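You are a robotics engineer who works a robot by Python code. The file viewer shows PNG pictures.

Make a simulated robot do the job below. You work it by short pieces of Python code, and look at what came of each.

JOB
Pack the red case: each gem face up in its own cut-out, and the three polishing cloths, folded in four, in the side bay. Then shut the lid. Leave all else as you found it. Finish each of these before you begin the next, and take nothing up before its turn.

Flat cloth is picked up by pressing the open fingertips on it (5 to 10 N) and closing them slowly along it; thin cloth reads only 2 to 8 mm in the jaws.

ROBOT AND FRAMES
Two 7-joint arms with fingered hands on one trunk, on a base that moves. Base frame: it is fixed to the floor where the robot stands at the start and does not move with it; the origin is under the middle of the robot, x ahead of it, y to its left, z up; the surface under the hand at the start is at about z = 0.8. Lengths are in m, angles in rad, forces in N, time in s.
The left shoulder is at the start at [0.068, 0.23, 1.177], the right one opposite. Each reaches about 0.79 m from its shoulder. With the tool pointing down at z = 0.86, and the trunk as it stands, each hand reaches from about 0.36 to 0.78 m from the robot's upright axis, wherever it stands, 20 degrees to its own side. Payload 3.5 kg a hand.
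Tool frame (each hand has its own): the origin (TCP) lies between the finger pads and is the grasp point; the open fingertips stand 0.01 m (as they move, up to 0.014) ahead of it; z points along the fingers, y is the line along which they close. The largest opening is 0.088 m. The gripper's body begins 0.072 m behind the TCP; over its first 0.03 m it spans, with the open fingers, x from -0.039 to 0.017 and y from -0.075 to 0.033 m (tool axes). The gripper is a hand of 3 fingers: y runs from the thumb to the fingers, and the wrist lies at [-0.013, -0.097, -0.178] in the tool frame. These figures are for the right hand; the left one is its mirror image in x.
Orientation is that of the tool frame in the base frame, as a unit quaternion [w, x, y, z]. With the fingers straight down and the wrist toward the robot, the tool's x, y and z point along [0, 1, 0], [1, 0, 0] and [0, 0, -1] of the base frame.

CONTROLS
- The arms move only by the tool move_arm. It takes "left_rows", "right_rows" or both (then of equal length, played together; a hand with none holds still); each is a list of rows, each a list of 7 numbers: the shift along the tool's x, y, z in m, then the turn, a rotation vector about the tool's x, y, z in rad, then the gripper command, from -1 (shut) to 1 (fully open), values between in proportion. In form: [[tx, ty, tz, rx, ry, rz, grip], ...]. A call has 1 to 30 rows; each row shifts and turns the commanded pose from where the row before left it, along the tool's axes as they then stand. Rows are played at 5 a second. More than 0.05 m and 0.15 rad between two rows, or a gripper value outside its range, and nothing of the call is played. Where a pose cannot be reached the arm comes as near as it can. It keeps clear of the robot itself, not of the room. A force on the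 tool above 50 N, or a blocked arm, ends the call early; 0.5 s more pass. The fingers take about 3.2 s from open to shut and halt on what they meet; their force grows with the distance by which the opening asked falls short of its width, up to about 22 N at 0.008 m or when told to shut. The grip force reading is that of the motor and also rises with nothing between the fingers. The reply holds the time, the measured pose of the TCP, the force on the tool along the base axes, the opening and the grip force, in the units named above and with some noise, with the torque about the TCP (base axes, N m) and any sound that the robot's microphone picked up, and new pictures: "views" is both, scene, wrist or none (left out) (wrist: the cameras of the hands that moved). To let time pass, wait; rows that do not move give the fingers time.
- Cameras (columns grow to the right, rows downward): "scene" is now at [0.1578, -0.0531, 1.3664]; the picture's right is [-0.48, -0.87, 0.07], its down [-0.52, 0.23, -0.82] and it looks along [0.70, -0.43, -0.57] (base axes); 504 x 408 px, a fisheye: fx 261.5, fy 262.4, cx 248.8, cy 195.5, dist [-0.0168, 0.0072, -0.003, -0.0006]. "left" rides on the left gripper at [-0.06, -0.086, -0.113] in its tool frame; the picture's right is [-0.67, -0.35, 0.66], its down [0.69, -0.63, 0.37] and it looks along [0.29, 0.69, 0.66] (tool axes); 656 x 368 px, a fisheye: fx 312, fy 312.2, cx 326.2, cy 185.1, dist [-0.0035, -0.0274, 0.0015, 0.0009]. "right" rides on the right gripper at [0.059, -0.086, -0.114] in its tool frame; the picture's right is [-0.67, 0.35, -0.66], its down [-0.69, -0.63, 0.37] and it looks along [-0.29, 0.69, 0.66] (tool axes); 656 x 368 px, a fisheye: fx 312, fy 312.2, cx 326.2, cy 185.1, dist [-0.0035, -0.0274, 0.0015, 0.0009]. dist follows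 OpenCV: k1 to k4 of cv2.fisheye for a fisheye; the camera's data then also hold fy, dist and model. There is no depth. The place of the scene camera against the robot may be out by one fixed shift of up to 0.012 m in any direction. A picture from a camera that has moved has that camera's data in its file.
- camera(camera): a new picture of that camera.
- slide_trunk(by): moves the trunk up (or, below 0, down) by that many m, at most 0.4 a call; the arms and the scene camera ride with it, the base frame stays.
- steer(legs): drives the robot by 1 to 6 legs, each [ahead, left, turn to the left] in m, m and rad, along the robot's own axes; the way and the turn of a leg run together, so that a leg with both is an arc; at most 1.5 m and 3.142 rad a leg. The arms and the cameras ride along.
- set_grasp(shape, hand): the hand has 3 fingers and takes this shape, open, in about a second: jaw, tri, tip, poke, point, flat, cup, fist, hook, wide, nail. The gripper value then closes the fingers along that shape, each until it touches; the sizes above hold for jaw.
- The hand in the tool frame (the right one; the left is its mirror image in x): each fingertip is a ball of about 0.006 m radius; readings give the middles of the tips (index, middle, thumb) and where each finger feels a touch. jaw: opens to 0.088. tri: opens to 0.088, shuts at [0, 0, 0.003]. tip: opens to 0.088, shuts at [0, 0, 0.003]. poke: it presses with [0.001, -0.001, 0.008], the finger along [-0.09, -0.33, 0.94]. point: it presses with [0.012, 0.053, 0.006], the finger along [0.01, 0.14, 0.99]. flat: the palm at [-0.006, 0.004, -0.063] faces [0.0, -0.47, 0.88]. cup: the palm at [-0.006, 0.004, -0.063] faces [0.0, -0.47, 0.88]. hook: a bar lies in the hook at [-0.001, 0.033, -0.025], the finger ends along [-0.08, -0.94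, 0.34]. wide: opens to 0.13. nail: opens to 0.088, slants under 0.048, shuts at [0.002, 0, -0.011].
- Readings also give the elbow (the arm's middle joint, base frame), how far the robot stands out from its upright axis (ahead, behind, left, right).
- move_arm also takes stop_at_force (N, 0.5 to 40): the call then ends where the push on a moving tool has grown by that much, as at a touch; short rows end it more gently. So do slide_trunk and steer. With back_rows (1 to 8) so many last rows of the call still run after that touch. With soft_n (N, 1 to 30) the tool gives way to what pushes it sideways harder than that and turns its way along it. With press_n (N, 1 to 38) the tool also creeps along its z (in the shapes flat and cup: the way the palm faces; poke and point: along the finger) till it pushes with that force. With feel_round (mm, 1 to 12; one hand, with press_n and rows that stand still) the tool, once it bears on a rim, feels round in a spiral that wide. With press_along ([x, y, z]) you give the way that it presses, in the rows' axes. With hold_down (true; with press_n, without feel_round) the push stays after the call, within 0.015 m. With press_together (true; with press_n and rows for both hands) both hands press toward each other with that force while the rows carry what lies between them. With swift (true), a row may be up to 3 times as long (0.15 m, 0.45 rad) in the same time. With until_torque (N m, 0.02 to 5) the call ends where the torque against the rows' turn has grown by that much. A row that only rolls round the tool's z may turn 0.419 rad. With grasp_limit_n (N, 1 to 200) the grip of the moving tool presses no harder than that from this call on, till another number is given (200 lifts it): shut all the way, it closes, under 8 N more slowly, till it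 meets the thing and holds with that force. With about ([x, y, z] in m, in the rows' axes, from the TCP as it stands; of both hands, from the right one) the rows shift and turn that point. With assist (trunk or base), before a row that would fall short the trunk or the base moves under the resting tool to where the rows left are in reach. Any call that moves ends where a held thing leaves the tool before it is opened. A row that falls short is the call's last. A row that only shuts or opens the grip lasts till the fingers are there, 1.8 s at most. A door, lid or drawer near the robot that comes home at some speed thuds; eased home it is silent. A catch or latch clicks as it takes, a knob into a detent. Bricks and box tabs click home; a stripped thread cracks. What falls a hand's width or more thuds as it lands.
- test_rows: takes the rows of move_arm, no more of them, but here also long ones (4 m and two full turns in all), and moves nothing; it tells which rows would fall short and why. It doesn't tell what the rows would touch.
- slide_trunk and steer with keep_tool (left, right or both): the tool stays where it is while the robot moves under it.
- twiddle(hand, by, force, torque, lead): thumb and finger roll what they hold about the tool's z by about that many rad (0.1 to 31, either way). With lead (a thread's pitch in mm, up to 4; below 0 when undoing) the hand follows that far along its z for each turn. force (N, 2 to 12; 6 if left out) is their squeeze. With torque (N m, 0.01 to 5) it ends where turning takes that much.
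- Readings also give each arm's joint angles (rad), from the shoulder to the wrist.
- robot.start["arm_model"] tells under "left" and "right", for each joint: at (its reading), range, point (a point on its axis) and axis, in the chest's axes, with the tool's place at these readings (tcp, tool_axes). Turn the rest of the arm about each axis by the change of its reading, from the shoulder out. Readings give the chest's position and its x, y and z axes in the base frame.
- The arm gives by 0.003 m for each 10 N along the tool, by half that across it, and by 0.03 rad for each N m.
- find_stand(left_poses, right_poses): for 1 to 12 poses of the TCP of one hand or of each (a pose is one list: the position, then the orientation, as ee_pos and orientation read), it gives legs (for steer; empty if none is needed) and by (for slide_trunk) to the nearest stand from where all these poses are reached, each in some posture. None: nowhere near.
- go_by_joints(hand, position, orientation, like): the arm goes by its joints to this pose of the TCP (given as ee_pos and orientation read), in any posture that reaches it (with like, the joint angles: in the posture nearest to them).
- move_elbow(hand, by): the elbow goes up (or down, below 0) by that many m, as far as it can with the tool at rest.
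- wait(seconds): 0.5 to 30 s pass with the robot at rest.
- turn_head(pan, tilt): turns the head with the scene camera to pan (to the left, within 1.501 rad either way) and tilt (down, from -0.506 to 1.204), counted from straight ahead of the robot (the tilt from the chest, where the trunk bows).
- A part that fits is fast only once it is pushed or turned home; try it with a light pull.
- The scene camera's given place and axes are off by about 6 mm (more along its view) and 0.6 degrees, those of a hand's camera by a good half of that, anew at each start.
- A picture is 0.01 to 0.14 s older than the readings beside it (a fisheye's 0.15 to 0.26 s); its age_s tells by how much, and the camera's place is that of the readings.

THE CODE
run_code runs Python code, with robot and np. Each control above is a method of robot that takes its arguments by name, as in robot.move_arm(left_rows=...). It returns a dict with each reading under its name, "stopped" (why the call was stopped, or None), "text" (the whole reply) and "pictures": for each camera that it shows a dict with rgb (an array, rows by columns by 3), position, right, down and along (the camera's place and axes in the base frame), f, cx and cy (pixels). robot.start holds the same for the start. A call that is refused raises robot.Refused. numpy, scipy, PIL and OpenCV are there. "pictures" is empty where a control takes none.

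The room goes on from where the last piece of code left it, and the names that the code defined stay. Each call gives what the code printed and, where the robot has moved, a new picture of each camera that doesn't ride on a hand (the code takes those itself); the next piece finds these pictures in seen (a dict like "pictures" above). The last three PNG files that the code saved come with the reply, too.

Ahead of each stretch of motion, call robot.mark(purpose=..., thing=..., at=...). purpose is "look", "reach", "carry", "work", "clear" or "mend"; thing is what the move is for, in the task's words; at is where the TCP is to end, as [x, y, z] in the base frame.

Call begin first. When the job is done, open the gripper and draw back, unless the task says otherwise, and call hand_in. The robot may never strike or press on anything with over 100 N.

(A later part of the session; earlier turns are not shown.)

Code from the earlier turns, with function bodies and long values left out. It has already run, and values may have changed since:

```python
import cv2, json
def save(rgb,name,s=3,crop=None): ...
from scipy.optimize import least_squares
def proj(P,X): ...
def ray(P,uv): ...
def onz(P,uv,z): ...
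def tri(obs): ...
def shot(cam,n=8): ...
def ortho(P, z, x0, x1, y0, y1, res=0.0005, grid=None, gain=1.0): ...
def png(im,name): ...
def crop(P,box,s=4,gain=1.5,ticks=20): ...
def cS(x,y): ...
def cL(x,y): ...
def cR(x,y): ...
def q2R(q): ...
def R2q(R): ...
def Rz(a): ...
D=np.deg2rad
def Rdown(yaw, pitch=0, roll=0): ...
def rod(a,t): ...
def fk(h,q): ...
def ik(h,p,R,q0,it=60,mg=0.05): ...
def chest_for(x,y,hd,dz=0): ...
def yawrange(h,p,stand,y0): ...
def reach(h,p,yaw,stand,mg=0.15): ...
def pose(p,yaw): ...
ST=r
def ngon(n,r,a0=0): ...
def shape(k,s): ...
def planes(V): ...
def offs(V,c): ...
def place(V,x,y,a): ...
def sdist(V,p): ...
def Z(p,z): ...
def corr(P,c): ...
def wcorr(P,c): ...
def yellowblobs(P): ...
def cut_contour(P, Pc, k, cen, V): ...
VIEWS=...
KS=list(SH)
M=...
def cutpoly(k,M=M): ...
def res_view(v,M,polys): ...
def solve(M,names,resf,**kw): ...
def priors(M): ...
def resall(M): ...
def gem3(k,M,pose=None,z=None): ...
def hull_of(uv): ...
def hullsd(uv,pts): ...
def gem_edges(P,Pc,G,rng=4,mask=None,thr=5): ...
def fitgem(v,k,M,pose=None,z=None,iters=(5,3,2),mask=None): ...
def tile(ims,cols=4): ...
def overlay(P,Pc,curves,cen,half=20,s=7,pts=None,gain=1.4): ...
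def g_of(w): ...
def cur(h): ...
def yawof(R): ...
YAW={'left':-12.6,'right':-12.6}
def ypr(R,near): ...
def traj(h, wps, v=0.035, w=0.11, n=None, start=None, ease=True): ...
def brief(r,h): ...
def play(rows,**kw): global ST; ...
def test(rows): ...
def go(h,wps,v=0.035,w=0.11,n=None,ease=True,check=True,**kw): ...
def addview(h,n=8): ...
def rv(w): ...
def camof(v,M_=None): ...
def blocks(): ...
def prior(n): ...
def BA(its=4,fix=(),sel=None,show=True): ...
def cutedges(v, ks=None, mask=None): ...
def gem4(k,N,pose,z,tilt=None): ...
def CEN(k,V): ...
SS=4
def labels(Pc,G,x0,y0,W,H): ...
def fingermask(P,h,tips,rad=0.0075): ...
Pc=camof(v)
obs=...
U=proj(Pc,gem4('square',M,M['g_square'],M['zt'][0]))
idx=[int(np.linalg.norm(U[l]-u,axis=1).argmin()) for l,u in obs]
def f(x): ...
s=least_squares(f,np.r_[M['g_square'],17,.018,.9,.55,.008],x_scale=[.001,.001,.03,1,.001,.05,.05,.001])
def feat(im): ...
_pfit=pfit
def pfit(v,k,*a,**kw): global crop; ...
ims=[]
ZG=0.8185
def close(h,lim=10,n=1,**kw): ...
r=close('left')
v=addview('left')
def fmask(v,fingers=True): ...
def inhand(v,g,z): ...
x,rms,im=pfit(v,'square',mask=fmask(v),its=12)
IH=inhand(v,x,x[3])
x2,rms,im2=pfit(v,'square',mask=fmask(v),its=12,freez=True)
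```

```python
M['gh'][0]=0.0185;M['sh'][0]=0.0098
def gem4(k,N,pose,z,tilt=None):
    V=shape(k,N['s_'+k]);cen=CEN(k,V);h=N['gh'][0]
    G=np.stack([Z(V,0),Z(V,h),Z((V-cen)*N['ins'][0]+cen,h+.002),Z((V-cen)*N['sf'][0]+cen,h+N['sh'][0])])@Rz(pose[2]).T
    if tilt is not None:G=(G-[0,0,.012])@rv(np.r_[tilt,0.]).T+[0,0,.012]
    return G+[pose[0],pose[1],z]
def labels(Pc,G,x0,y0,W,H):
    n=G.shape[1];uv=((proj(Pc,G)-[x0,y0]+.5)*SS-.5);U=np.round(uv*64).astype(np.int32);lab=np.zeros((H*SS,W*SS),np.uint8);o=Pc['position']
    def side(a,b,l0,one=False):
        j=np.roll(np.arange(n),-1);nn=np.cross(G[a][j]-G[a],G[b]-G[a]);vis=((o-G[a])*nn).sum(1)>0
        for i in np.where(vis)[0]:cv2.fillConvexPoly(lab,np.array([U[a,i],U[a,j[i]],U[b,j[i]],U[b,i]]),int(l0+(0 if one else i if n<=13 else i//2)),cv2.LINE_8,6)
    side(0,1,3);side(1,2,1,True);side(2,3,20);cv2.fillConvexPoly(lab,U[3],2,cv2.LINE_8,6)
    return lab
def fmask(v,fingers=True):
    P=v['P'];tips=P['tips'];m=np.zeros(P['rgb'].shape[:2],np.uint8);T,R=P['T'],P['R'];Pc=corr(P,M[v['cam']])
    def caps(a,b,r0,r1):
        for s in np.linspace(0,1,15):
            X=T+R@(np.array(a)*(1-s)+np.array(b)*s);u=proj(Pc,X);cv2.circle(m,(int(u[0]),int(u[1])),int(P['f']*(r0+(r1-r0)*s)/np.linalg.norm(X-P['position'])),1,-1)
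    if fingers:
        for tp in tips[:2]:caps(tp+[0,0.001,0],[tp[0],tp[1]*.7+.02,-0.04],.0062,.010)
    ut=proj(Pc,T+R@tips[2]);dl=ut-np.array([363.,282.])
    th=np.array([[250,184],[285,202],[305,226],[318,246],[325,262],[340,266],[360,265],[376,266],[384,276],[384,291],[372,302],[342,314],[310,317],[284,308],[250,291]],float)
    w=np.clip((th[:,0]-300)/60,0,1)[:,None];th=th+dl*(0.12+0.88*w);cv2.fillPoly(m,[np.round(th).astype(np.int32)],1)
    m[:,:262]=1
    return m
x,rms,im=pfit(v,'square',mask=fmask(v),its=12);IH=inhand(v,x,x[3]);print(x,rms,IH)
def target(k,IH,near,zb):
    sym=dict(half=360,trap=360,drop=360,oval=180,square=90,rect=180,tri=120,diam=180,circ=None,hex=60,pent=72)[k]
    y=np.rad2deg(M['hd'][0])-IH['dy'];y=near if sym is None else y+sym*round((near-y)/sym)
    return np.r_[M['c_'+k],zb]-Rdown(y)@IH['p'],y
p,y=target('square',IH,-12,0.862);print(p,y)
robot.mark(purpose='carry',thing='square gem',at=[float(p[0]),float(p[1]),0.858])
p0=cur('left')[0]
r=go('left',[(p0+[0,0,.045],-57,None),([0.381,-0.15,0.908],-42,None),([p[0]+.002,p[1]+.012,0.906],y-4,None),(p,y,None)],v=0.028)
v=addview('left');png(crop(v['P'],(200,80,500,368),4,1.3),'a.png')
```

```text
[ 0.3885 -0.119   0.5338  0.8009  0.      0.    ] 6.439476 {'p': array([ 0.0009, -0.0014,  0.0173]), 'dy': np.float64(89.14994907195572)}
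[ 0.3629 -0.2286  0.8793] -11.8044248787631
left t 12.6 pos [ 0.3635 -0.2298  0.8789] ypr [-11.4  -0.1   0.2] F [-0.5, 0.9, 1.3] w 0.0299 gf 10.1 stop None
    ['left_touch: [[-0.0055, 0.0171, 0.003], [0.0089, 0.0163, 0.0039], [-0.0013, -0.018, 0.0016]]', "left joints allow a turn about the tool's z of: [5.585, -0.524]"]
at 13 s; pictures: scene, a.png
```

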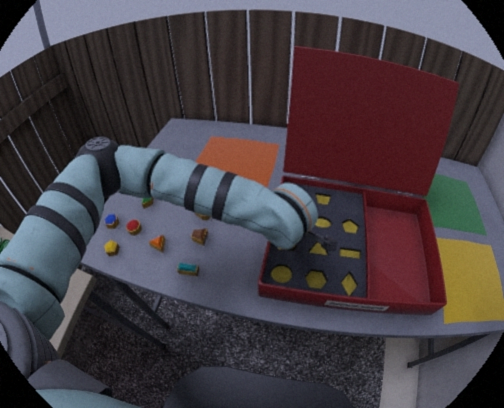

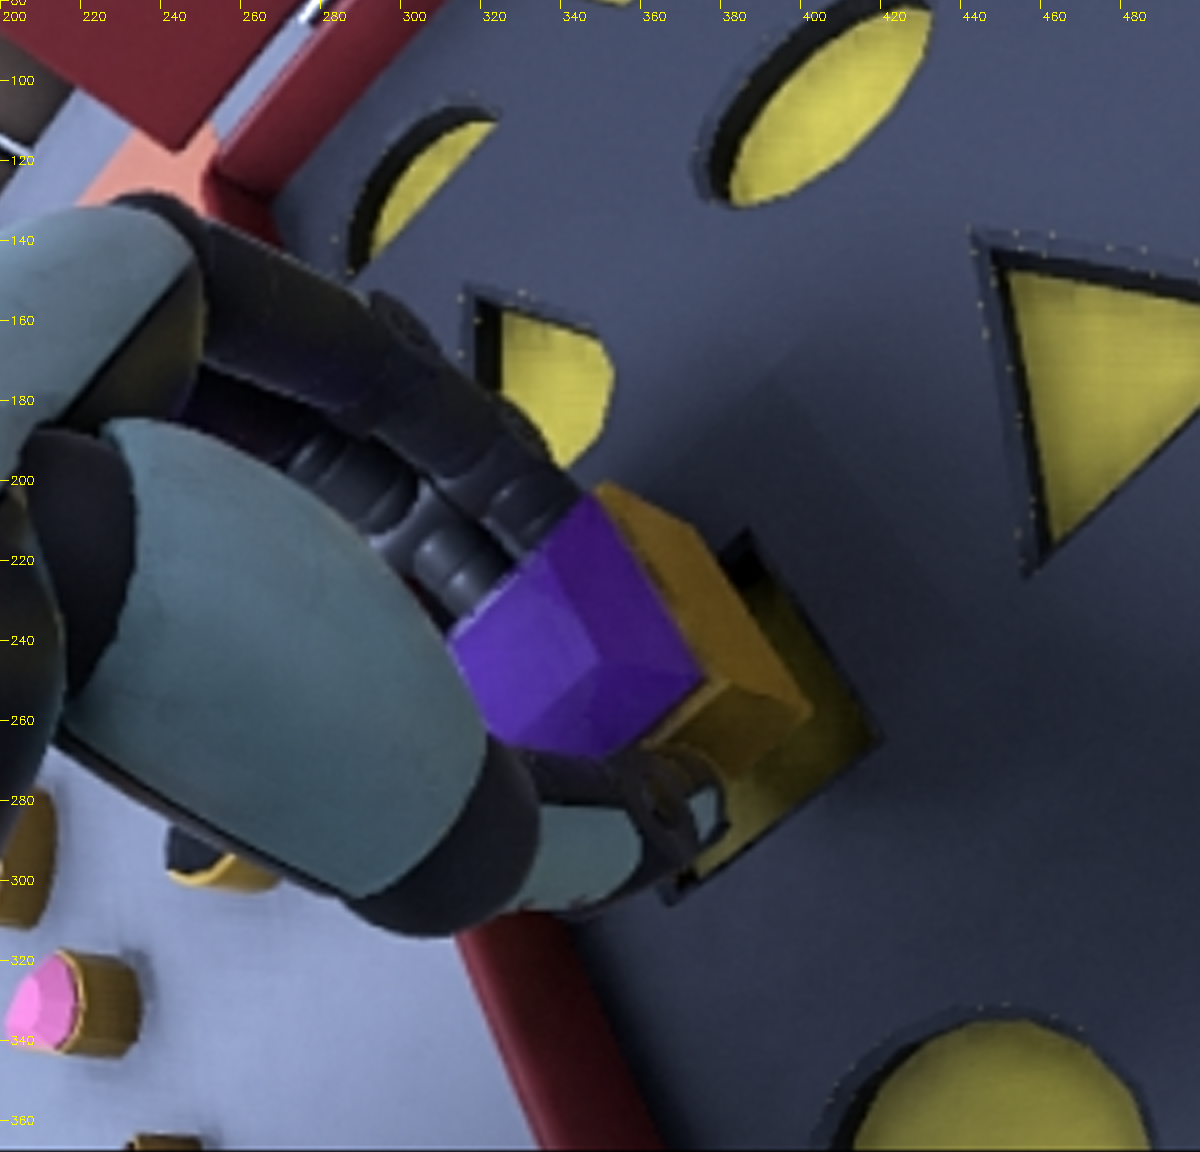

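```python
def keyobs(v,k,x,gn=None,sg=None):
    Pc=camof(v);uv=proj(Pc,[x[0],x[1],x[3]+.014]);v.setdefault('kp',{})[k]=(uv,x[2],gn or 'g_'+k,sg or 0.5)
_blocks=blocks
def blocks():
    B=_blocks()
    for v in VIEWS:
        cam=v['cam'];vn='v%d'%v['id']
        for k,(uv,yw,gn,sg) in v.get('kp',{}).items():
            dist=np.linalg.norm(v['P']['position']-np.r_[M[gn][:2],.81])
            def f(N,v=v,uv=uv,yw=yw,gn=gn,sg=sg,dist=dist):
                return np.r_[(proj(camof(v,N),np.r_[N[gn][:2],N['zt'][0]+.014])-uv)/(sg if dist>.35 else 2*sg),(N[gn][2]-yw)/(dist*.07)]
            B.append((f,[cam,vn,'zt',gn],1,('kp',v['id'],k)))
    return B
for w in VIEWS:w['gem']={}
for vi in(0,1,2,3):
    for k in KS:
        if vi in(1,2) and k not in('half','trap','drop','oval','square'):continue
        x,rms,im=pfit(VIEWS[vi],k,search=.002,its=9);keyobs(VIEWS[vi],k,x)
x,rms,im=pfit(VIEWS[6],'square',mask=fmask(VIEWS[6]));keyobs(VIEWS[6],'square',x)
def gemmask(v,k,IH,dil=9):
    P=v['P'];c=P['T']+P['R']@IH['p'];G=gem4(k,M,[c[0],c[1],D(ypr(P['R'],0)[0]+IH['dy'])],c[2]);m=fmask(v);m[:,:262]=0;m[130:,:262]=1
    cv2.fillConvexPoly(m,cv2.convexHull(proj(camof(v),G).reshape(-1,2).astype(np.int32)),1);return cv2.dilate(m,np.ones((dil,dil),np.uint8))
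v['cut']=cutedges(v,None,gemmask(v,'square',IH));print({k:len(c) for k,c in v['cut'].items()})
sd=BA(4,fix=('clr','gh','sh'))
def hovercheck(v,k,IH,near):
    P=v['P'];c=P['T']+P['R']@IH['p']+M['v%d'%v['id']][:3];g=[c[0],c[1],D(ypr(P['R'],0)[0]+IH['dy'])]
    x,rms,im=pfit(v,k,g,c[2],mask=fmask(v),its=9)
    off=M['c_'+k]-x[:2];sym=dict(half=360,trap=360,drop=360,oval=180,square=90,rect=180,tri=120,diam=180,circ=None,hex=60,pent=72)[k]
    dy=0 if sym is None else (np.rad2deg(M['hd'][0]-x[2])+sym/2)%sym-sym/2
    print('gem moved in hand (mm,deg)',(x[:2]-g[:2])*1e3,np.rad2deg(x[2]-g[2]).round(1),'to go',off*1e3,round(dy,1),'bottom z',round(c[2],4),'rms',rms)
    V=cutpoly(k);G=gem4(k,M,x[:3],x[3]);zf=M['zf'][0]
    o=overlay(P,camof(v),[(Z(V,zf),(255,0,0)),(Z(V,zf-M['dep'][0]),(255,128,0))]+[(a,(0,255,0)) for a in G[[0,1,3]]]+[(Z(G[0,:,:2],zf),(0,200,255))],G[0].mean(0),75,5,gain=1.7)
    return x,off,dy,o
x,off,dy,o=hovercheck(v,'square',IH,-12);png(o,'a.png')
for k in KS:print(k,M['g_'+k][:2],np.rad2deg(M['g_'+k][2]).round(1),M['c_'+k],M['s_'+k])
```

```text
{'half': 56, 'trap': 64, 'drop': 46, 'oval': 90, 'rect': 115, 'tri': 138, 'circ': 40, 'hex': 123, 'pent': 82}
cost 272.3 [(0.8, ('cut', 8, 'half')), (0.8, ('kp', 1, 'half')), (0.9, ('kp', 1, 'drop')), (0.9, ('kp', 3, 'drop')), (1.3, ('kp', 0, 'oval'))]
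left [-0.005  -0.0014 -0.0009  0.0002  0.0017  0.0024] [0.0006 0.0006 0.001  0.0017 0.0013 0.0017]
zf [0.8456] [0.001]
dep [0.0077] [0.0001]
hd [-0.2192] [0.0027]
zt [0.7993] [0.0013]
bcleft [-0.0843] [0.0436]
gem moved in hand (mm,deg) [0.5094 0.044 ] 0.3 to go [0.2499 0.146 ] -0.6 bottom z 0.8624 rms 7.444109
half [ 0.473  -0.1113] -156.5 [ 0.5129 -0.2612] [23.5605 25.1048]
trap [ 0.4074 -0.0139] -99.1 [ 0.4979 -0.3342] [16.6264 20.616  10.7993]
drop [ 0.4802 -0.0205] 81.8 [ 0.4327 -0.2435] [14.9817 31.5898  1.0376]
oval [ 0.5548 -0.0068] 50.0 [ 0.422  -0.3173] [14.5987 24.2639]
square [ 0.3905 -0.1208] 31.9 [ 0.3626 -0.2279] [17.0765]
rect [ 0.313  -0.0001] -3.5 [ 0.3302 -0.373 ] [ 9.7176 23.7472]
tri [0.3782 0.09  ] -26.4 [ 0.3463 -0.3004] [25.4163]
diam [0.5302 0.1624] -20.2 [ 0.2545 -0.3564] [26.1101 17.5583]
circ [0.4304 0.1783] 0.0 [ 0.2868 -0.2111] [20.5793]
hex [0.4483 0.2597] 4.2 [ 0.2708 -0.2838] [22.5634]
pent [0.3573 0.2262] 20.1 [ 0.4059 -0.39  ] [21.723]
at 13 s; pictures: a.png
```

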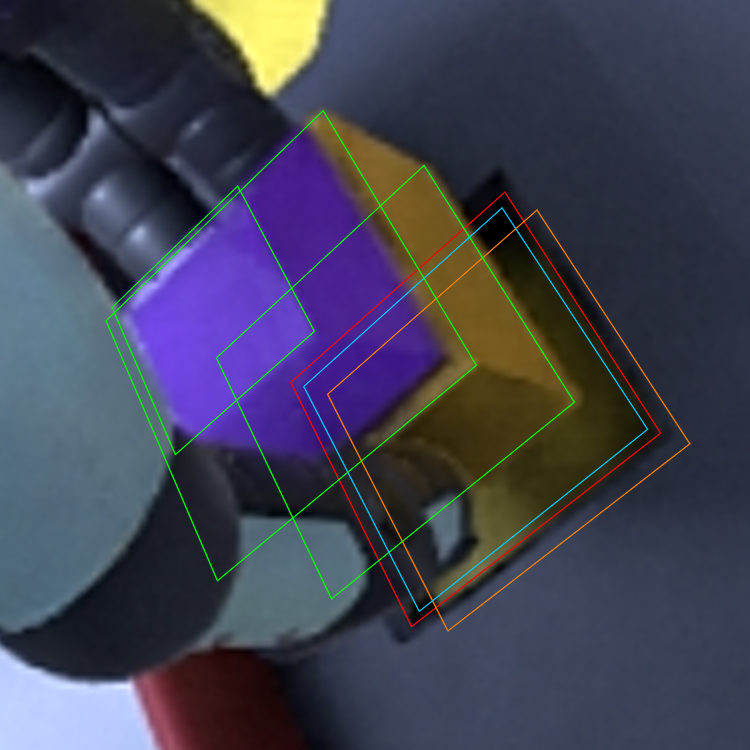

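```python
IH['p'][2]=0.8182-M['zt'][0]
x,off,dy,o=hovercheck(v,'square',IH,-12)
def lower(off,dy,IH,extra=0.0):
    p,R=cur('left');y=ypr(R,YAW['left'])[0]+dy;c=p+R@IH['p'];c[:2]+=off
    zs=M['zf'][0]-M['dep'][0]-extra;R2=Rdown(y)
    pa=np.r_[c[:2],M['zf'][0]+0.006]-R2@IH['p'];pb=np.r_[c[:2],zs]-R2@IH['p']
    rows,B=traj('left',[(pa,y,None)],n=3,ease=False);rows+=[[0,0,(pa[2]-pb[2])*f,0,0,0,-1.] for f in(.3,.27,.2,.14,.09)]
    r=play({'left':rows},stop_at_force=6);print('   aim',pb,'short by mm',round((r['left_ee_pos'][2]-pb[2])*1e3,1));return r
r=lower(off,dy,IH)
v=addview('left');png(crop(v['P'],(250,150,450,330),5,1.6),'a.png')
```

```text
gem moved in hand (mm,deg) [1.6498 0.4087] 0.1 to go [-0.8956 -0.2229] -0.4 bottom z 0.8608 rms 7.544915
left t 14.3 pos [ 0.3625 -0.2293  0.8596] ypr [-12.1  -0.1   0.2] F [-1.0, 2.5, 5.8] w 0.0301 gf 9.9 stop None
    ['left_touch: [[-0.0053, 0.0178, 0.005], [0.0089, 0.0159, 0.002], [-0.0011, -0.0196, 0.0047]]', "left joints allow a turn about the tool's z of: [1.047, -0.524]"]
   aim [ 0.3627 -0.23    0.8568] short by mm 2.8
at 14 s; pictures: scene, a.png
```

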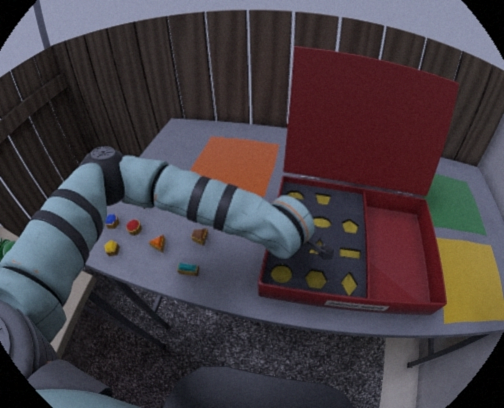

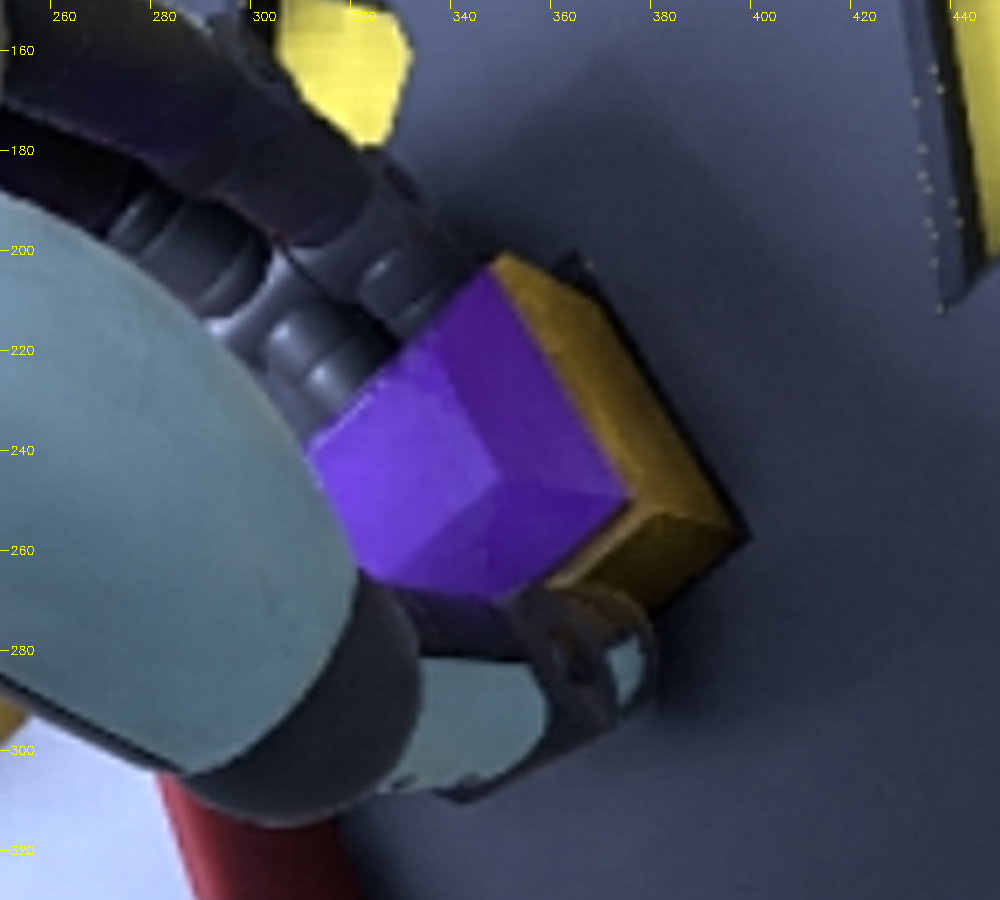

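```python
ZG=0.8195
GA=dict(rect=0,trap=0,drop=-90,half=0,oval=0,tri=0,diam=-56,circ=-57.5,hex=-60,pent=-72)
def graspfor(k,g,a=None):
    a=GA[k] if a is None else a;V=shape(k,M['s_'+k]);R2=Rz(D(a))[:2,:2];W=V@R2   # W: (along y, along x)
    n,d=planes(W);xo=0.0013 if k!='diam' else -0.001
    def reach_(x,sg):
        ys=np.arange(0,.05,.0002)*sg;p=np.stack([ys,np.full_like(ys,x-xo)],1)
        e=np.roll(W,-1,0)-W;t=np.clip(((p[:,None]-W)*e).sum(-1)/(e*e).sum(1),0,1);dd=np.linalg.norm(p[:,None]-W-t[...,None]*e,axis=-1).min(1)
        return ys[np.where((dd>.0055)&(sdist(W,p)>0))[0][0]]
    yf=(reach_(-.0054,1)+reach_(.0085,1))/2;yt=reach_(0,-1);mid=(yf+yt)/2
    yaw=np.rad2deg(g[2])+a;p=np.r_[g[:2],ZG]+Rdown(yaw)@[-xo,mid,0]
    return p,yaw,yf-yt-0.012
def release(h='left',dw=0.013,up=0.0015):
    w=ST[h+'_grip_width'];return [[0,0,-up,0,0,0,g_of(w+dw)]]*1+[[0,0,0,0,0,0,g_of(w+dw)]]
def approach(k,a=None,via=None,hz=0.875,zt=0.915,dry=False):
    p,yaw,w=graspfor(k,M['g_'+k],a);p0,R0=cur('left');y0=YAW['left'];g1=g_of(ST['left_grip_width']+0.013);g2=g_of(w+.022)
    d=p-p0;d[2]=0;L=np.linalg.norm(d);u=d/L
    wps=[(p0+[0,0,.028],y0,g1),(np.r_[(p0+u*.035)[:2],zt],y0+(yaw-y0)*.15,g1),(np.r_[(p-u*min(.04,L/3))[:2],max(hz+.02,zt-.012)],y0+(yaw-y0)*.88,g2),(np.r_[p[:2],hz],yaw,g2)]
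    return wps,p,yaw,w
for k in GA:print(k,graspfor(k,M['g_'+k]))
wps,p,yaw,w=approach('rect');rows,B=traj('left',wps);print(len(rows),test({'left':rows+[[0,0,.028,0,0,0,0]]*2}))
```

```text
rect (array([ 0.3129, -0.0014,  0.8195]), np.float64(-3.5378843979016388), np.float64(0.0188))
trap (array([ 0.4061, -0.0137,  0.8195]), np.float64(-99.11432740294941), np.float64(0.0324))
drop (array([ 0.4792, -0.0217,  0.8195]), np.float64(-8.192403217920415), np.float64(0.0273))
half (array([ 0.4711, -0.1107,  0.8195]), np.float64(-156.45375266116696), np.float64(0.0234))
oval (array([ 0.5556, -0.0078,  0.8195]), np.float64(50.03523940716126), np.float64(0.027800000000000002))
tri (array([0.3804, 0.0874, 0.8195]), np.float64(-26.38528780974035), np.float64(0.0309))
diam (array([0.5312, 0.1626, 0.8195]), np.float64(-76.16864482801046), np.float64(0.028400000000000005))
circ (array([0.429 , 0.178 , 0.8195]), np.float64(-57.499000840893345), np.float64(0.03910000000000001))
hex (array([0.4472, 0.2589, 0.8195]), np.float64(-55.831559830231505), np.float64(0.038400000000000004))
pent (array([0.3564, 0.2253, 0.8195]), np.float64(-51.861668111224034), np.float64(0.03480000000000001))
10 every row is in reach
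left fingertips at the last pose, as now bent (base frame): [[0.332, -0.008, 0.813], [0.333, 0.006, 0.813], [0.291, 0.0, 0.814]]
at 14 s; pictures: scene
```

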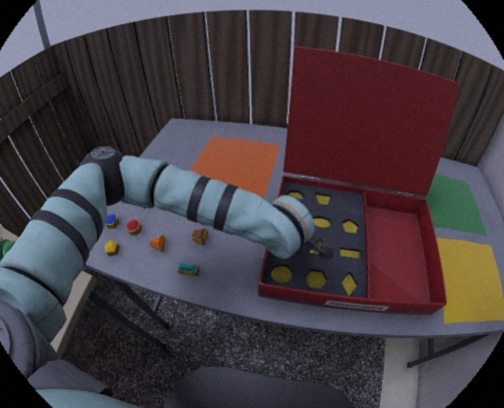

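```python
def brief(r,h):
    p=np.array(r[h+'_ee_pos']);print(h,'t',r['time_s'],'pos',p,'ypr',np.round(ypr(q2R(r[h+'_orientation']),YAW[h]),1),'F',r[h+'_force'],'w',r[h+'_grip_width'],'gf',r[h+'_gripper_force'],'stop',r['stopped'])
    ex=[l for l in r['text'].split('\n') if not l.startswith(('time_s','left_','right_','trunk travel','robot x','stands out','chest','head pan','left joints allow','right joints allow')) or l.startswith(h+'_touch')]
    if ex:print('   ',ex)
NAME=dict(rect='teal rectangular gem',trap='brown trapezoid gem',drop='pink drop gem',half='black half-round gem',oval='white oval gem',tri='orange triangular gem',diam='green diamond gem',circ='red round gem',hex='blue hexagonal gem',pent='yellow pentagonal gem',square='purple square gem')
def fl(p):return [round(float(a),4) for a in p]
def leave_and_reach(prev,k,a=None,hz=0.875):
    wps,p,yaw,w=approach(k,a,hz=hz)
    rows,B=traj('left',wps);t=test({'left':rows+[[0,0,(hz-ZG)/2,0,0,0,0]]*2})
    if not t.startswith('every row'):print(t);raise RuntimeError('short')
    robot.mark(purpose='clear',thing=NAME[prev],at=fl(wps[0][0]))
    w0=ST['left_grip_width'];g1=g_of(w0+.013)
    play({'left':[[0,0,-.001,0,0,0,g1]]})
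    robot.mark(purpose='reach',thing=NAME[k],at=fl(p))
    wps[0]=(wps[0][0],wps[0][1],g1)
    go('left',wps,check=False)
    return look(k,a)
def look(k,a=None):
    v=addview('left');m=fmask(v);x,rms,im=pfit(v,k,mask=m,search=.002,its=10)
    print('seen',k,x[:2],np.rad2deg(x[2]).round(1),'diff mm/deg',((x[:2]-M['g_'+k][:2])*1e3).round(1),np.rad2deg(x[2]-M['g_'+k][2]).round(1),'rms',rms)
    return v,x,im
v,x,im=leave_and_reach('square','rect');png(im,'a.png');png(crop(v['P'],(0,0,656,368),2,1.2),'b.png')
S=shot('scene',6);png(crop(S,(250,160,380,310),6,1.5),'c.png')
```

```text
left t 15.0 pos [ 0.3623 -0.2293  0.8597] ypr [-12.   -0.2   0.1] F [-0.5, 1.2, 3.0] w 0.0334 gf 0.1 stop None
    ['left_touch: [[-0.007, 0.021, 0.0074], [0.0068, 0.0204, 0.0082], [-0.0019, -0.0261, 0.0081]]']
left t 17.8 pos [ 0.3138 -0.0012  0.8747] ypr [-3.8  0.2 -0.1] F [-1.6, 0.7, -1.0] w 0.0405 gf 0.1 stop None
seen rect [0.313  0.0016] -4.4 diff mm/deg [0.1 1.8] -0.9 rms 6.0465126
at 18 s; pictures: scene, a.png, b.png, c.png
```

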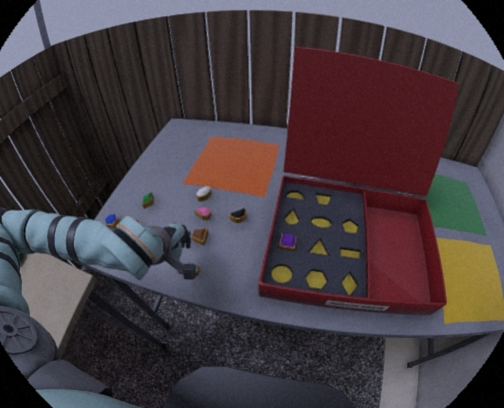

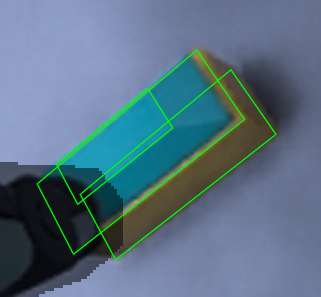

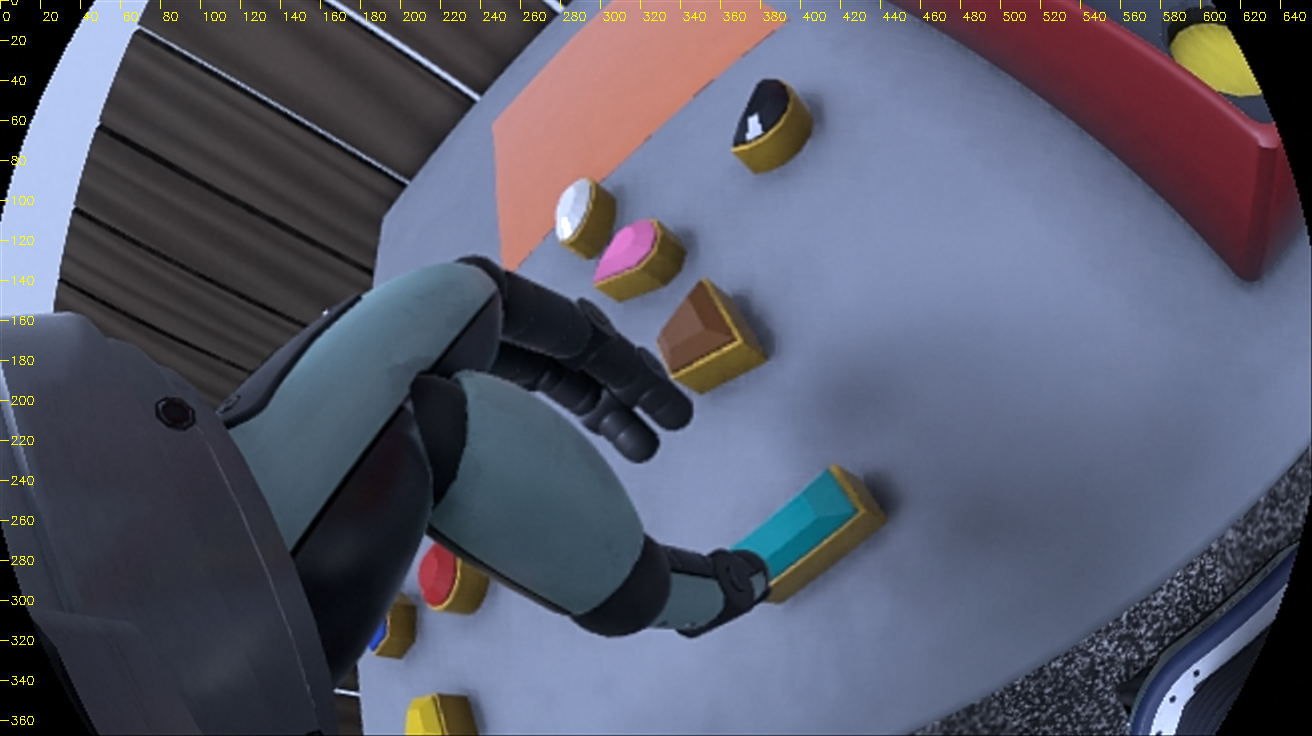

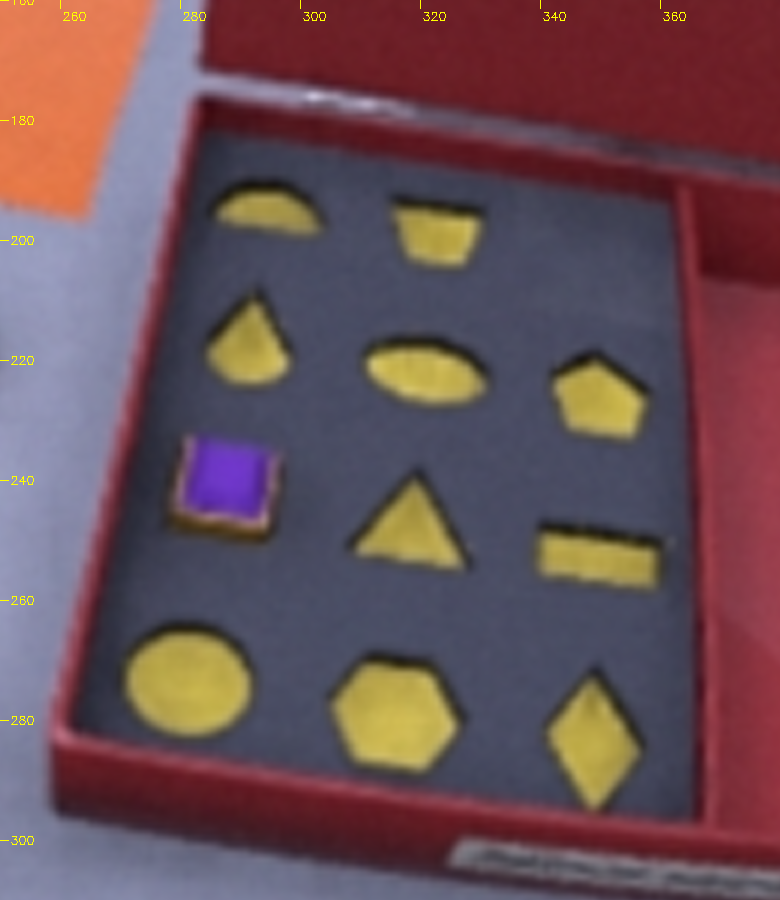

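```python
DONE=['square']
def harvest(v,skip=()):
    m=fmask(v);m2=m.copy();Pc=camof(v);ims=[]
    for k in KS:
        if k in DONE or k in skip:continue
        uv=proj(Pc,gem4(k,M,M['g_'+k],M['zt'][0])).reshape(-1,2)
        if uv[:,0].min()<265 or uv[:,0].max()>620 or uv[:,1].min()<6 or uv[:,1].max()>362:continue
        if m[uv[:,1].astype(int),uv[:,0].astype(int)].mean()>.15:continue
        x,rms,im=pfit(v,k,mask=m,search=.002,its=9);keyobs(v,k,x);ims.append(im);print('  also',k,((x[:2]-M['g_'+k][:2])*1e3).round(1),np.rad2deg(x[2]-M['g_'+k][2]).round(1))
    return ims
def grasp(k,v,x,a=None):
    keyobs(v,k,x);harvest(v,[k]);BA(2,fix=('clr','gh','sh'),show=False)
    x,rms,im=pfit(v,k,mask=fmask(v),its=8);g=x[:3].copy();g[:2]-=M['v%d'%v['id']][:2]
    p,yaw,w=graspfor(k,g,a);yaw+=360*round((YAW['left']-yaw)/360)
    go('left',[(np.r_[p[:2],.845],yaw,g_of(w+.019)),(p,yaw,g_of(w+.015))],v=0.02)
    r=close('left');print('   expected w',w)
    v2=addview('left');x2,rms,im2=pfit(v2,k,x[:3],mask=fmask(v2),its=12);IH=inhand(v2,x2,x2[3]);IH['Tz']=v2['P']['T'][2]
    print('   in hand',IH,'shift on closing',((x2[:2]-x[:2])*1e3).round(1),np.rad2deg(x2[2]-x[2]).round(1),'zt',M['zt'],'zf',M['zf'],M['left'])
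    return IH,im2
def carry(k,IH,near,zb=0.862):
    p,y=target(k,IH,near,zb);p0=cur('left')[0];y0=YAW['left'];d=p-p0;d[2]=0;L=np.linalg.norm(d);u=d/L
    # where the way crosses the case's left wall
    hd=M['hd'][0];nrm=np.array([-np.sin(hd),np.cos(hd),0]);sw=((p0-[0.26,-0.16,0])@nrm)/-(u@nrm)
    wps=[(p0+[0,0,.035],y0,None)];s1=max(.025,min(sw-.05,L*.45));s2=L-.022
    wps+=[(np.r_[(p0+u*s1)[:2],.91],y0+(y-y0)*(s1/L*.9+.05),None),(np.r_[(p0+u*s2)[:2],.908],y0+(y-y0)*.95,None),(p,y,None)]
    robot.mark(purpose='carry',thing=NAME[k],at=fl([p[0],p[1],.861]))
    go('left',wps,v=0.034)
    v=addview('left');m=gemmask(v,k,IH)
    for d in DONE:cv2.fillConvexPoly(m,cv2.convexHull(proj(camof(v),gem4(d,M,np.r_[M['c_'+d],hd],.84)).reshape(-1,2).astype(np.int32)),1)
    v['cut']=cutedges(v,[q for q in KS if q not in DONE and q!=k],cv2.dilate(m,np.ones((7,7),np.uint8)));print({q:len(c) for q,c in v['cut'].items()})
    BA(2,fix=('clr','gh','sh'),show=False);IH['p'][2]=IH['Tz']-M['zt'][0]
    return (v,)+hovercheck(v,k,IH,near)
IH,im=grasp('rect',v,x);png(im,'a.png')
assert 0.012<ST['left_grip_width']<0.022
v,x,off,dy,o=carry('rect',IH,-12);png(o,'b.png')
```

```text
also half [ 0.3 -0.9] 2.5
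  also trap [ 0.9 -0.4] 0.5
  also drop [ 0.6 -0.9] -2.5
  also oval [-0.2 -0.2] -2.3
left t 19.1 pos [0.3123 0.0001 0.8184] ypr [-4.3  0.2 -0.1] F [-2.0, 1.0, 0.4] w 0.0317 gf 0.0 stop None
left t 20.6 pos [0.3122 0.0002 0.8185] ypr [-4.3  0.2 -0.1] F [-2.1, 1.0, 0.5] w 0.014 gf 10.3 stop None
    ['left_touch: [[-0.005, 0.0093, 0.0039], [0.01, 0.0097, 0.0027], [0.0004, -0.0111, 0.0037]]']
   tips [[-0.0048, 0.0121, 0.0038], [0.0095, 0.0124, 0.0022], [0.0004, -0.0143, 0.0025]]
   expected w 0.0188
   in hand {'p': array([ 0.0013, -0.0004,  0.019 ]), 'dy': np.float64(-4.492448020953189), 'Tz': np.float64(0.8185)} shift on closing [-1.1 -0.2] -4.2 zt [0.7995] zf [0.8456] [-0.005  -0.0014 -0.0008  0.0001  0.0016  0.0023]
left t 24.2 pos [ 0.3298 -0.3747  0.8796] ypr [-8.  -0.2  0.4] F [-0.8, 0.8, 0.0] w 0.0131 gf 10.0 stop None
    ['left_touch: [[-0.0045, 0.0085, 0.0044], [0.0099, 0.0095, 0.0031], [-0.0006, -0.0111, 0.003]]']
{'tri': 42, 'diam': 45, 'pent': 57}
gem moved in hand (mm,deg) [-1.4894 -0.5723] 2.5 to go [2.366  2.1191] -2.5 bottom z 0.8608 rms 8.555268
at 24 s; pictures: scene, a.png, b.png
```

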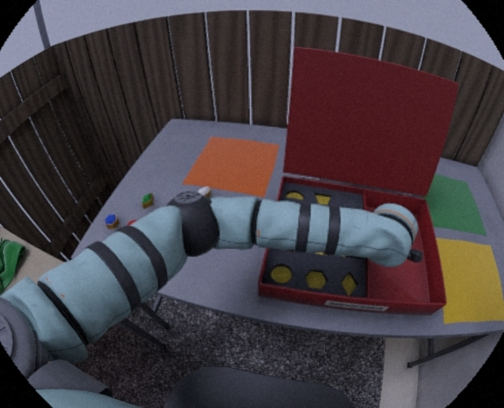

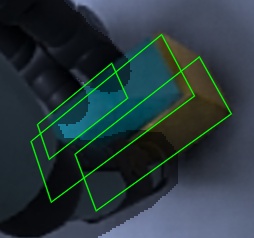

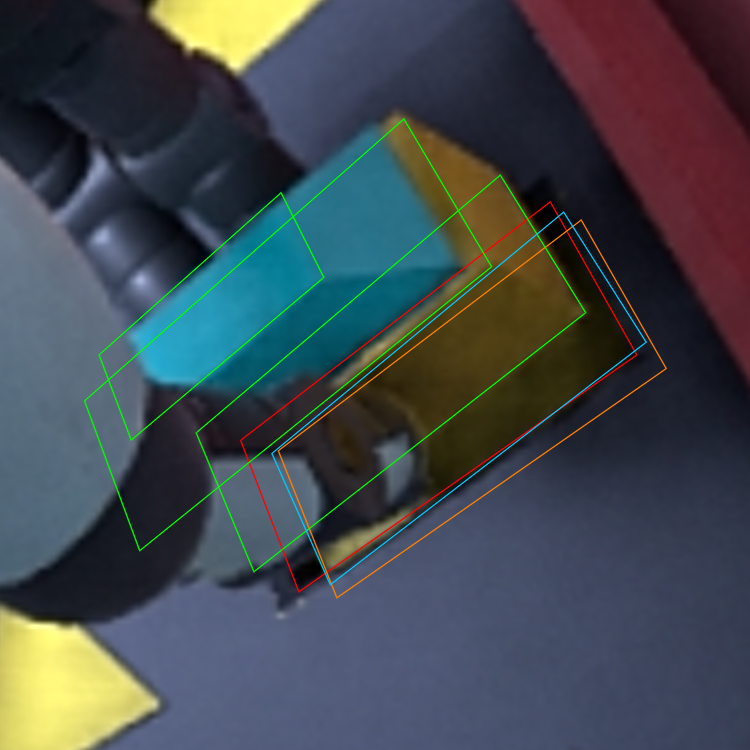

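```python
print(ST['left_fingertips'])
png(crop(v['P'],(300,170,440,310),9,2.0,10),'a.png')
png(crop(VIEWS[-2]['P'],(300,170,440,310),9,2.0,10),'b.png')
png(crop(VIEWS[-3]['P'],(350,215,460,315),10,1.5,10),'c.png')
```

```text
[[-0.0048, 0.0121, 0.0038], [0.0097, 0.0122, 0.0025], [0.0004, -0.0143, 0.0025]]
at 24 s; pictures: a.png, b.png, c.png
```

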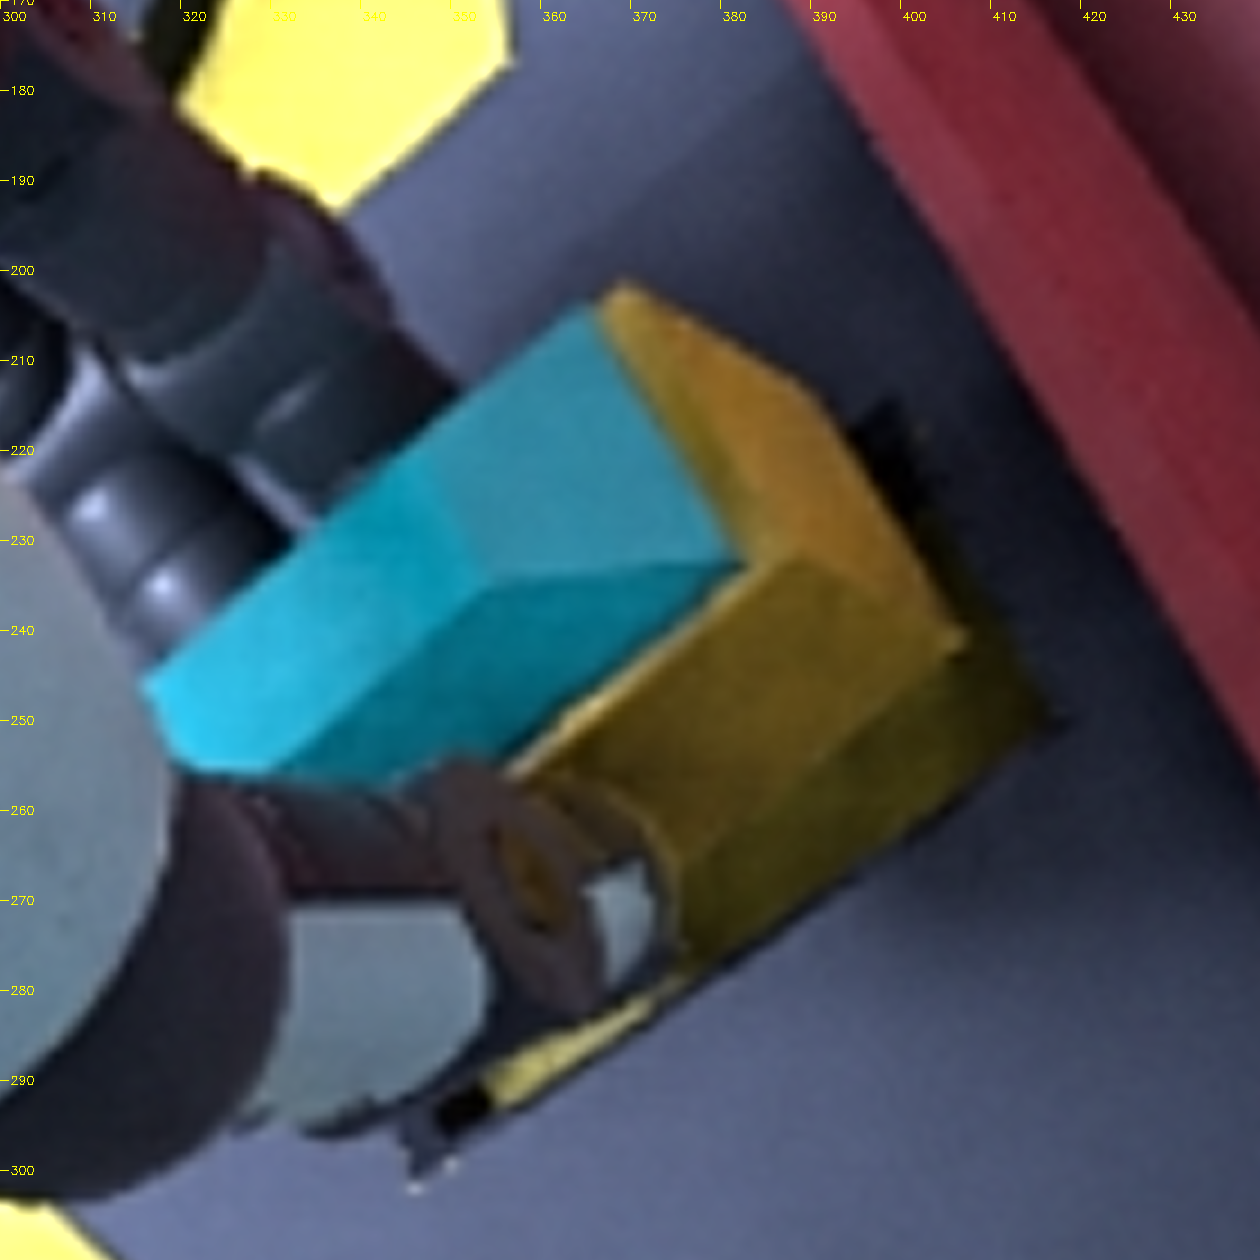

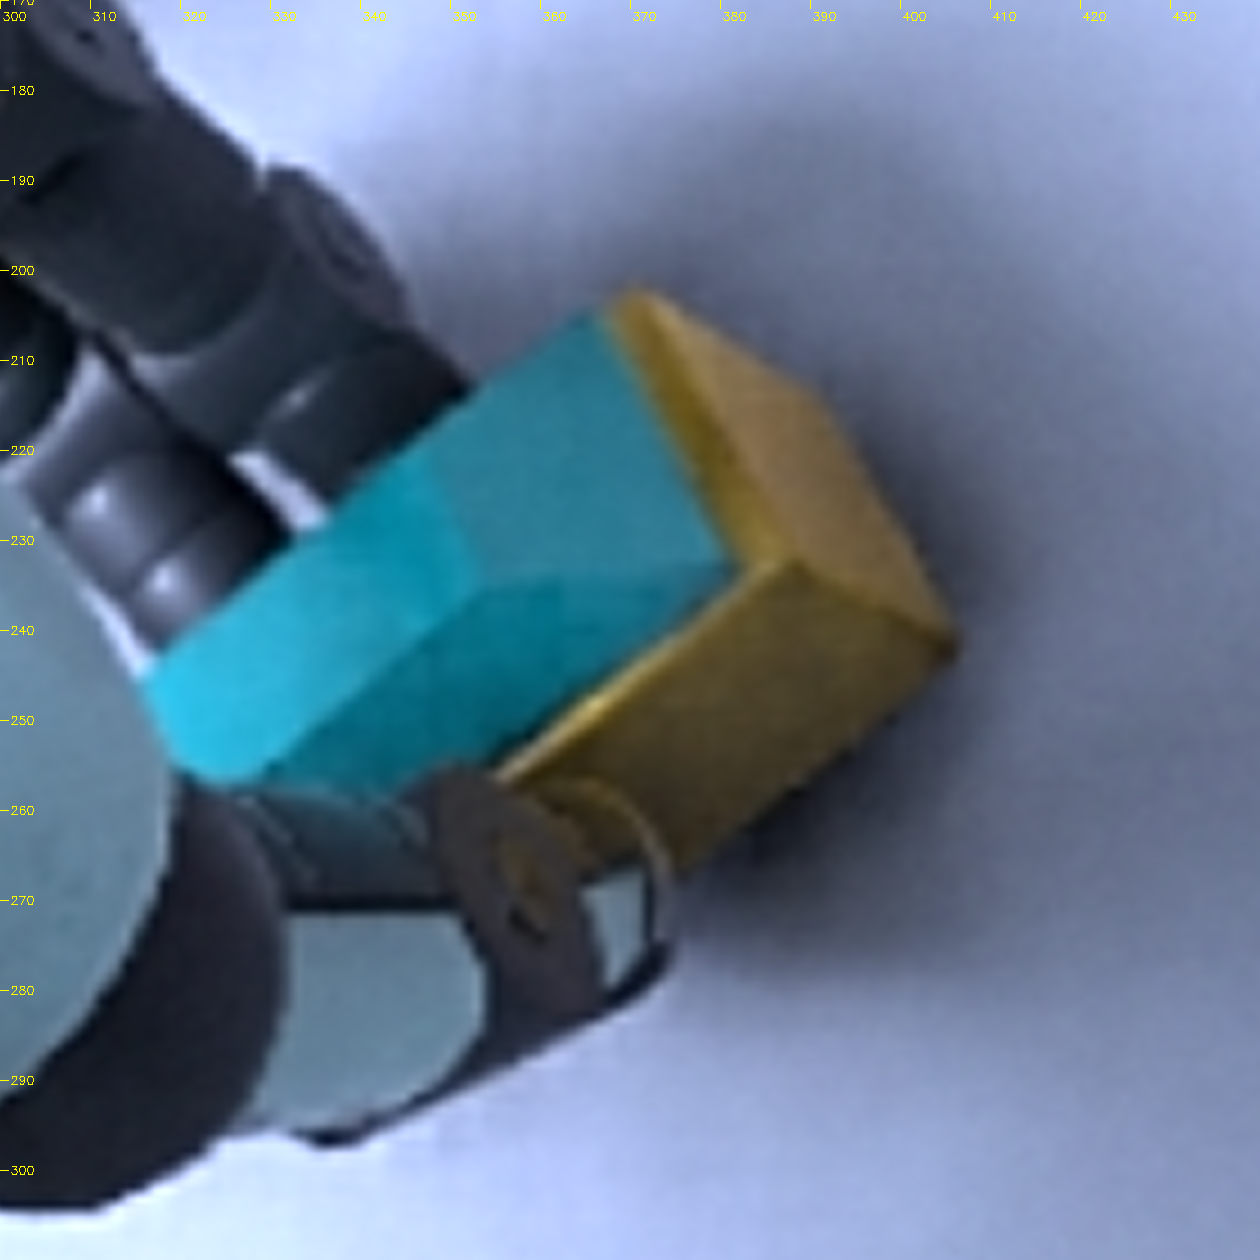

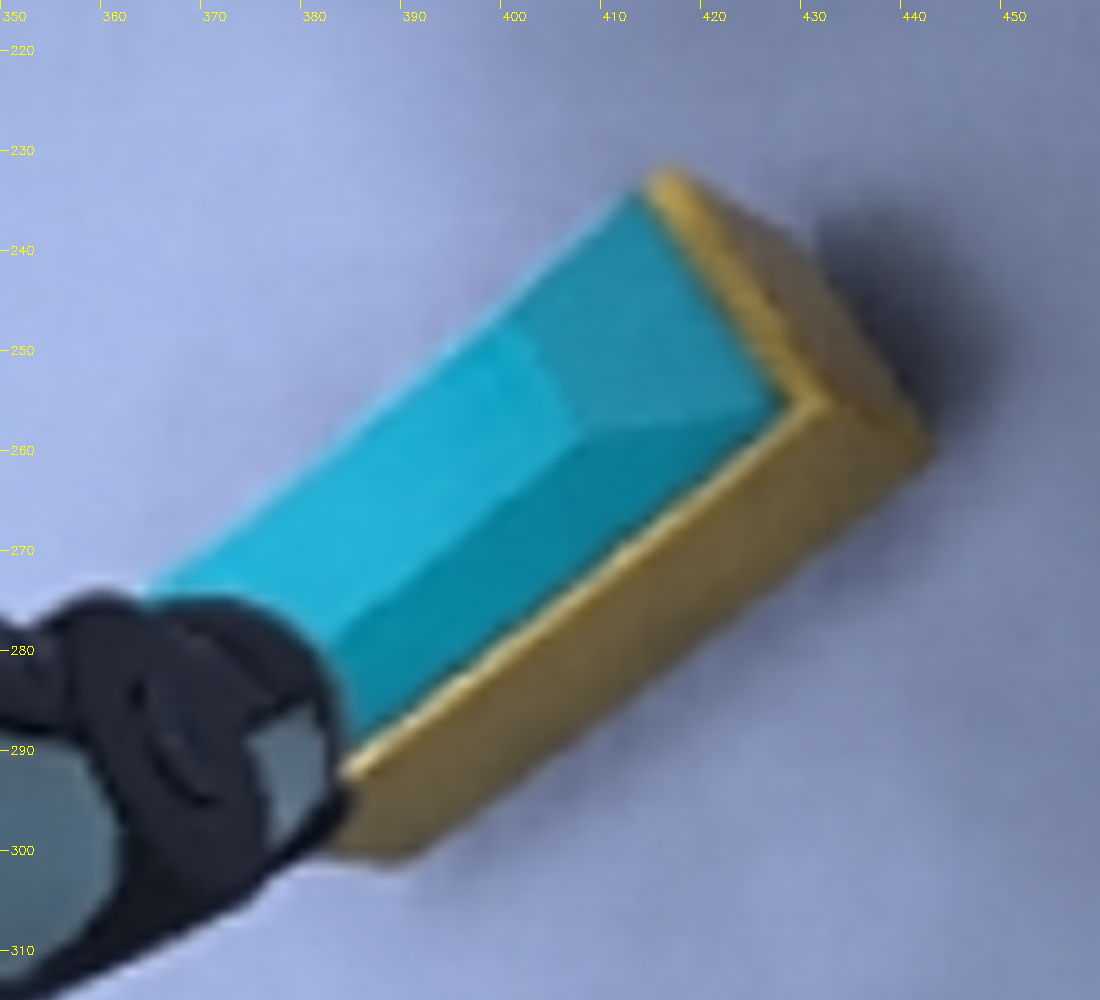

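```python
M['sb']=np.array([0.001])
def gem4(k,N,pose,z,tilt=None):
    V=shape(k,N['s_'+k]);cen=CEN(k,V);h=N['gh'][0]
    G=np.stack([Z(V,0),Z(V,h),Z((V-cen)*N['ins'][0]+cen,h+N['sb'][0]),Z((V-cen)*N['sf'][0]+cen,h+N['sh'][0])])@Rz(pose[2]).T
    if tilt is not None:G=(G-[0,0,.012])@rv(np.r_[tilt,0.]).T+[0,0,.012]
    return G+[pose[0],pose[1],z]
va,vc=VIEWS[-1],VIEWS[-3]
A=[(0,(966,642)),(0,(803,383)),(1,(797,556)),(1,(632,280)),(2,(741,566)),(2,(588,304)),(3,(492,587)),(3,(428,448)),(3,(140,688))];A=[(l,np.array(u)/9+[300,170]) for l,u in A]
C=[(0,(940,448)),(0,(810,240)),(1,(824,405)),(1,(672,162)),(2,(787,403)),(2,(641,184)),(3,(582,432)),(3,(515,322)),(0,(397,872))];C=[(l,np.array(u)/10+[350,215]) for l,u in C]
za=x[3];Pa,Pcc=camof(va),camof(vc)
Ua=proj(Pa,gem4('rect',M,x[:3],za));Uc=proj(Pcc,gem4('rect',M,M['g_rect'],M['zt'][0]))
ia=[int(np.linalg.norm(Ua[l]-u,axis=1).argmin()) for l,u in A];ic=[int(np.linalg.norm(Uc[l]-u,axis=1).argmin()) for l,u in C];print(ia,ic)
def ldist(U,l,i,j,u):
    t=U[l,j]-U[l,i];return np.cross(t,u-U[l,i])/np.linalg.norm(t)
def f(q):
    N=dict(M);N.update(s_rect=q[6:8],gh=q[8:9],ins=q[9:10],sf=q[10:11],sh=q[11:12],sb=q[12:13])
    Ua=proj(Pa,gem4('rect',N,q[:3],za));Uc=proj(Pcc,gem4('rect',N,q[3:6],M['zt'][0]))
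    return np.concatenate([Ua[l,i]-u for (l,u),i in zip(A,ia)]+[Uc[l,i]-u for (l,u),i in zip(C,ic)]+[[ldist(Ua,l,ia[0],ic[-1],np.array(u)/9+[300,170]) for l,u in((0,(690,880)),(2,(503,768)),(3,(272,770)))]])
s=least_squares(f,np.r_[x[:3],M['g_rect'],M['s_rect'],.02,.92,.55,.008,.001],x_scale=[.001,.001,.03]*2+[1,1,.001,.05,.05,.001,.001]);q=s.x
print(q,np.rad2deg(q[[2,5]]),s.fun.round(1));print('to go',(M['c_rect']-q[:2])*1e3,np.rad2deg(M['hd'][0]-q[2]),inhand(va,q,za),M['v%d'%va['id']])
```

```text
[2, 3, 2, 3, 2, 3, 2, 3, 0] [2, 3, 2, 3, 2, 3, 2, 3, 1]
[ 0.3278 -0.3755 -0.1787  0.3127  0.0002 -0.0965 10.101  23.2864  0.0193  0.9103  0.4778  0.0076  0.0015] [-10.2378  -5.531 ] [ 0.7  0.1  1.1  0.2 -0.1  0.1 -0.1 -0.2  0.1 -0.5  0.7  0.2 -0.   0.3 -0.6  0.3 -0.2  1.4  0.2  1.  -2.  -1.1  0.9  0.1 -0.1 -0.3  0.2  0.8  0.2  0.1  0.1
  0.8 -0.5 -0.5  1.1 -1.2 -1.6 -1.2  0.4]
to go [2.3937 2.9926] -2.248665612073043 {'p': array([-0.0012, -0.0019,  0.0188]), 'dy': np.float64(-2.210057992430924)} [-0.0003 -0.0007 -0.0006 -0.0015  0.0003  0.0016]
at 24 s; pictures: none, as the robot has not moved
```

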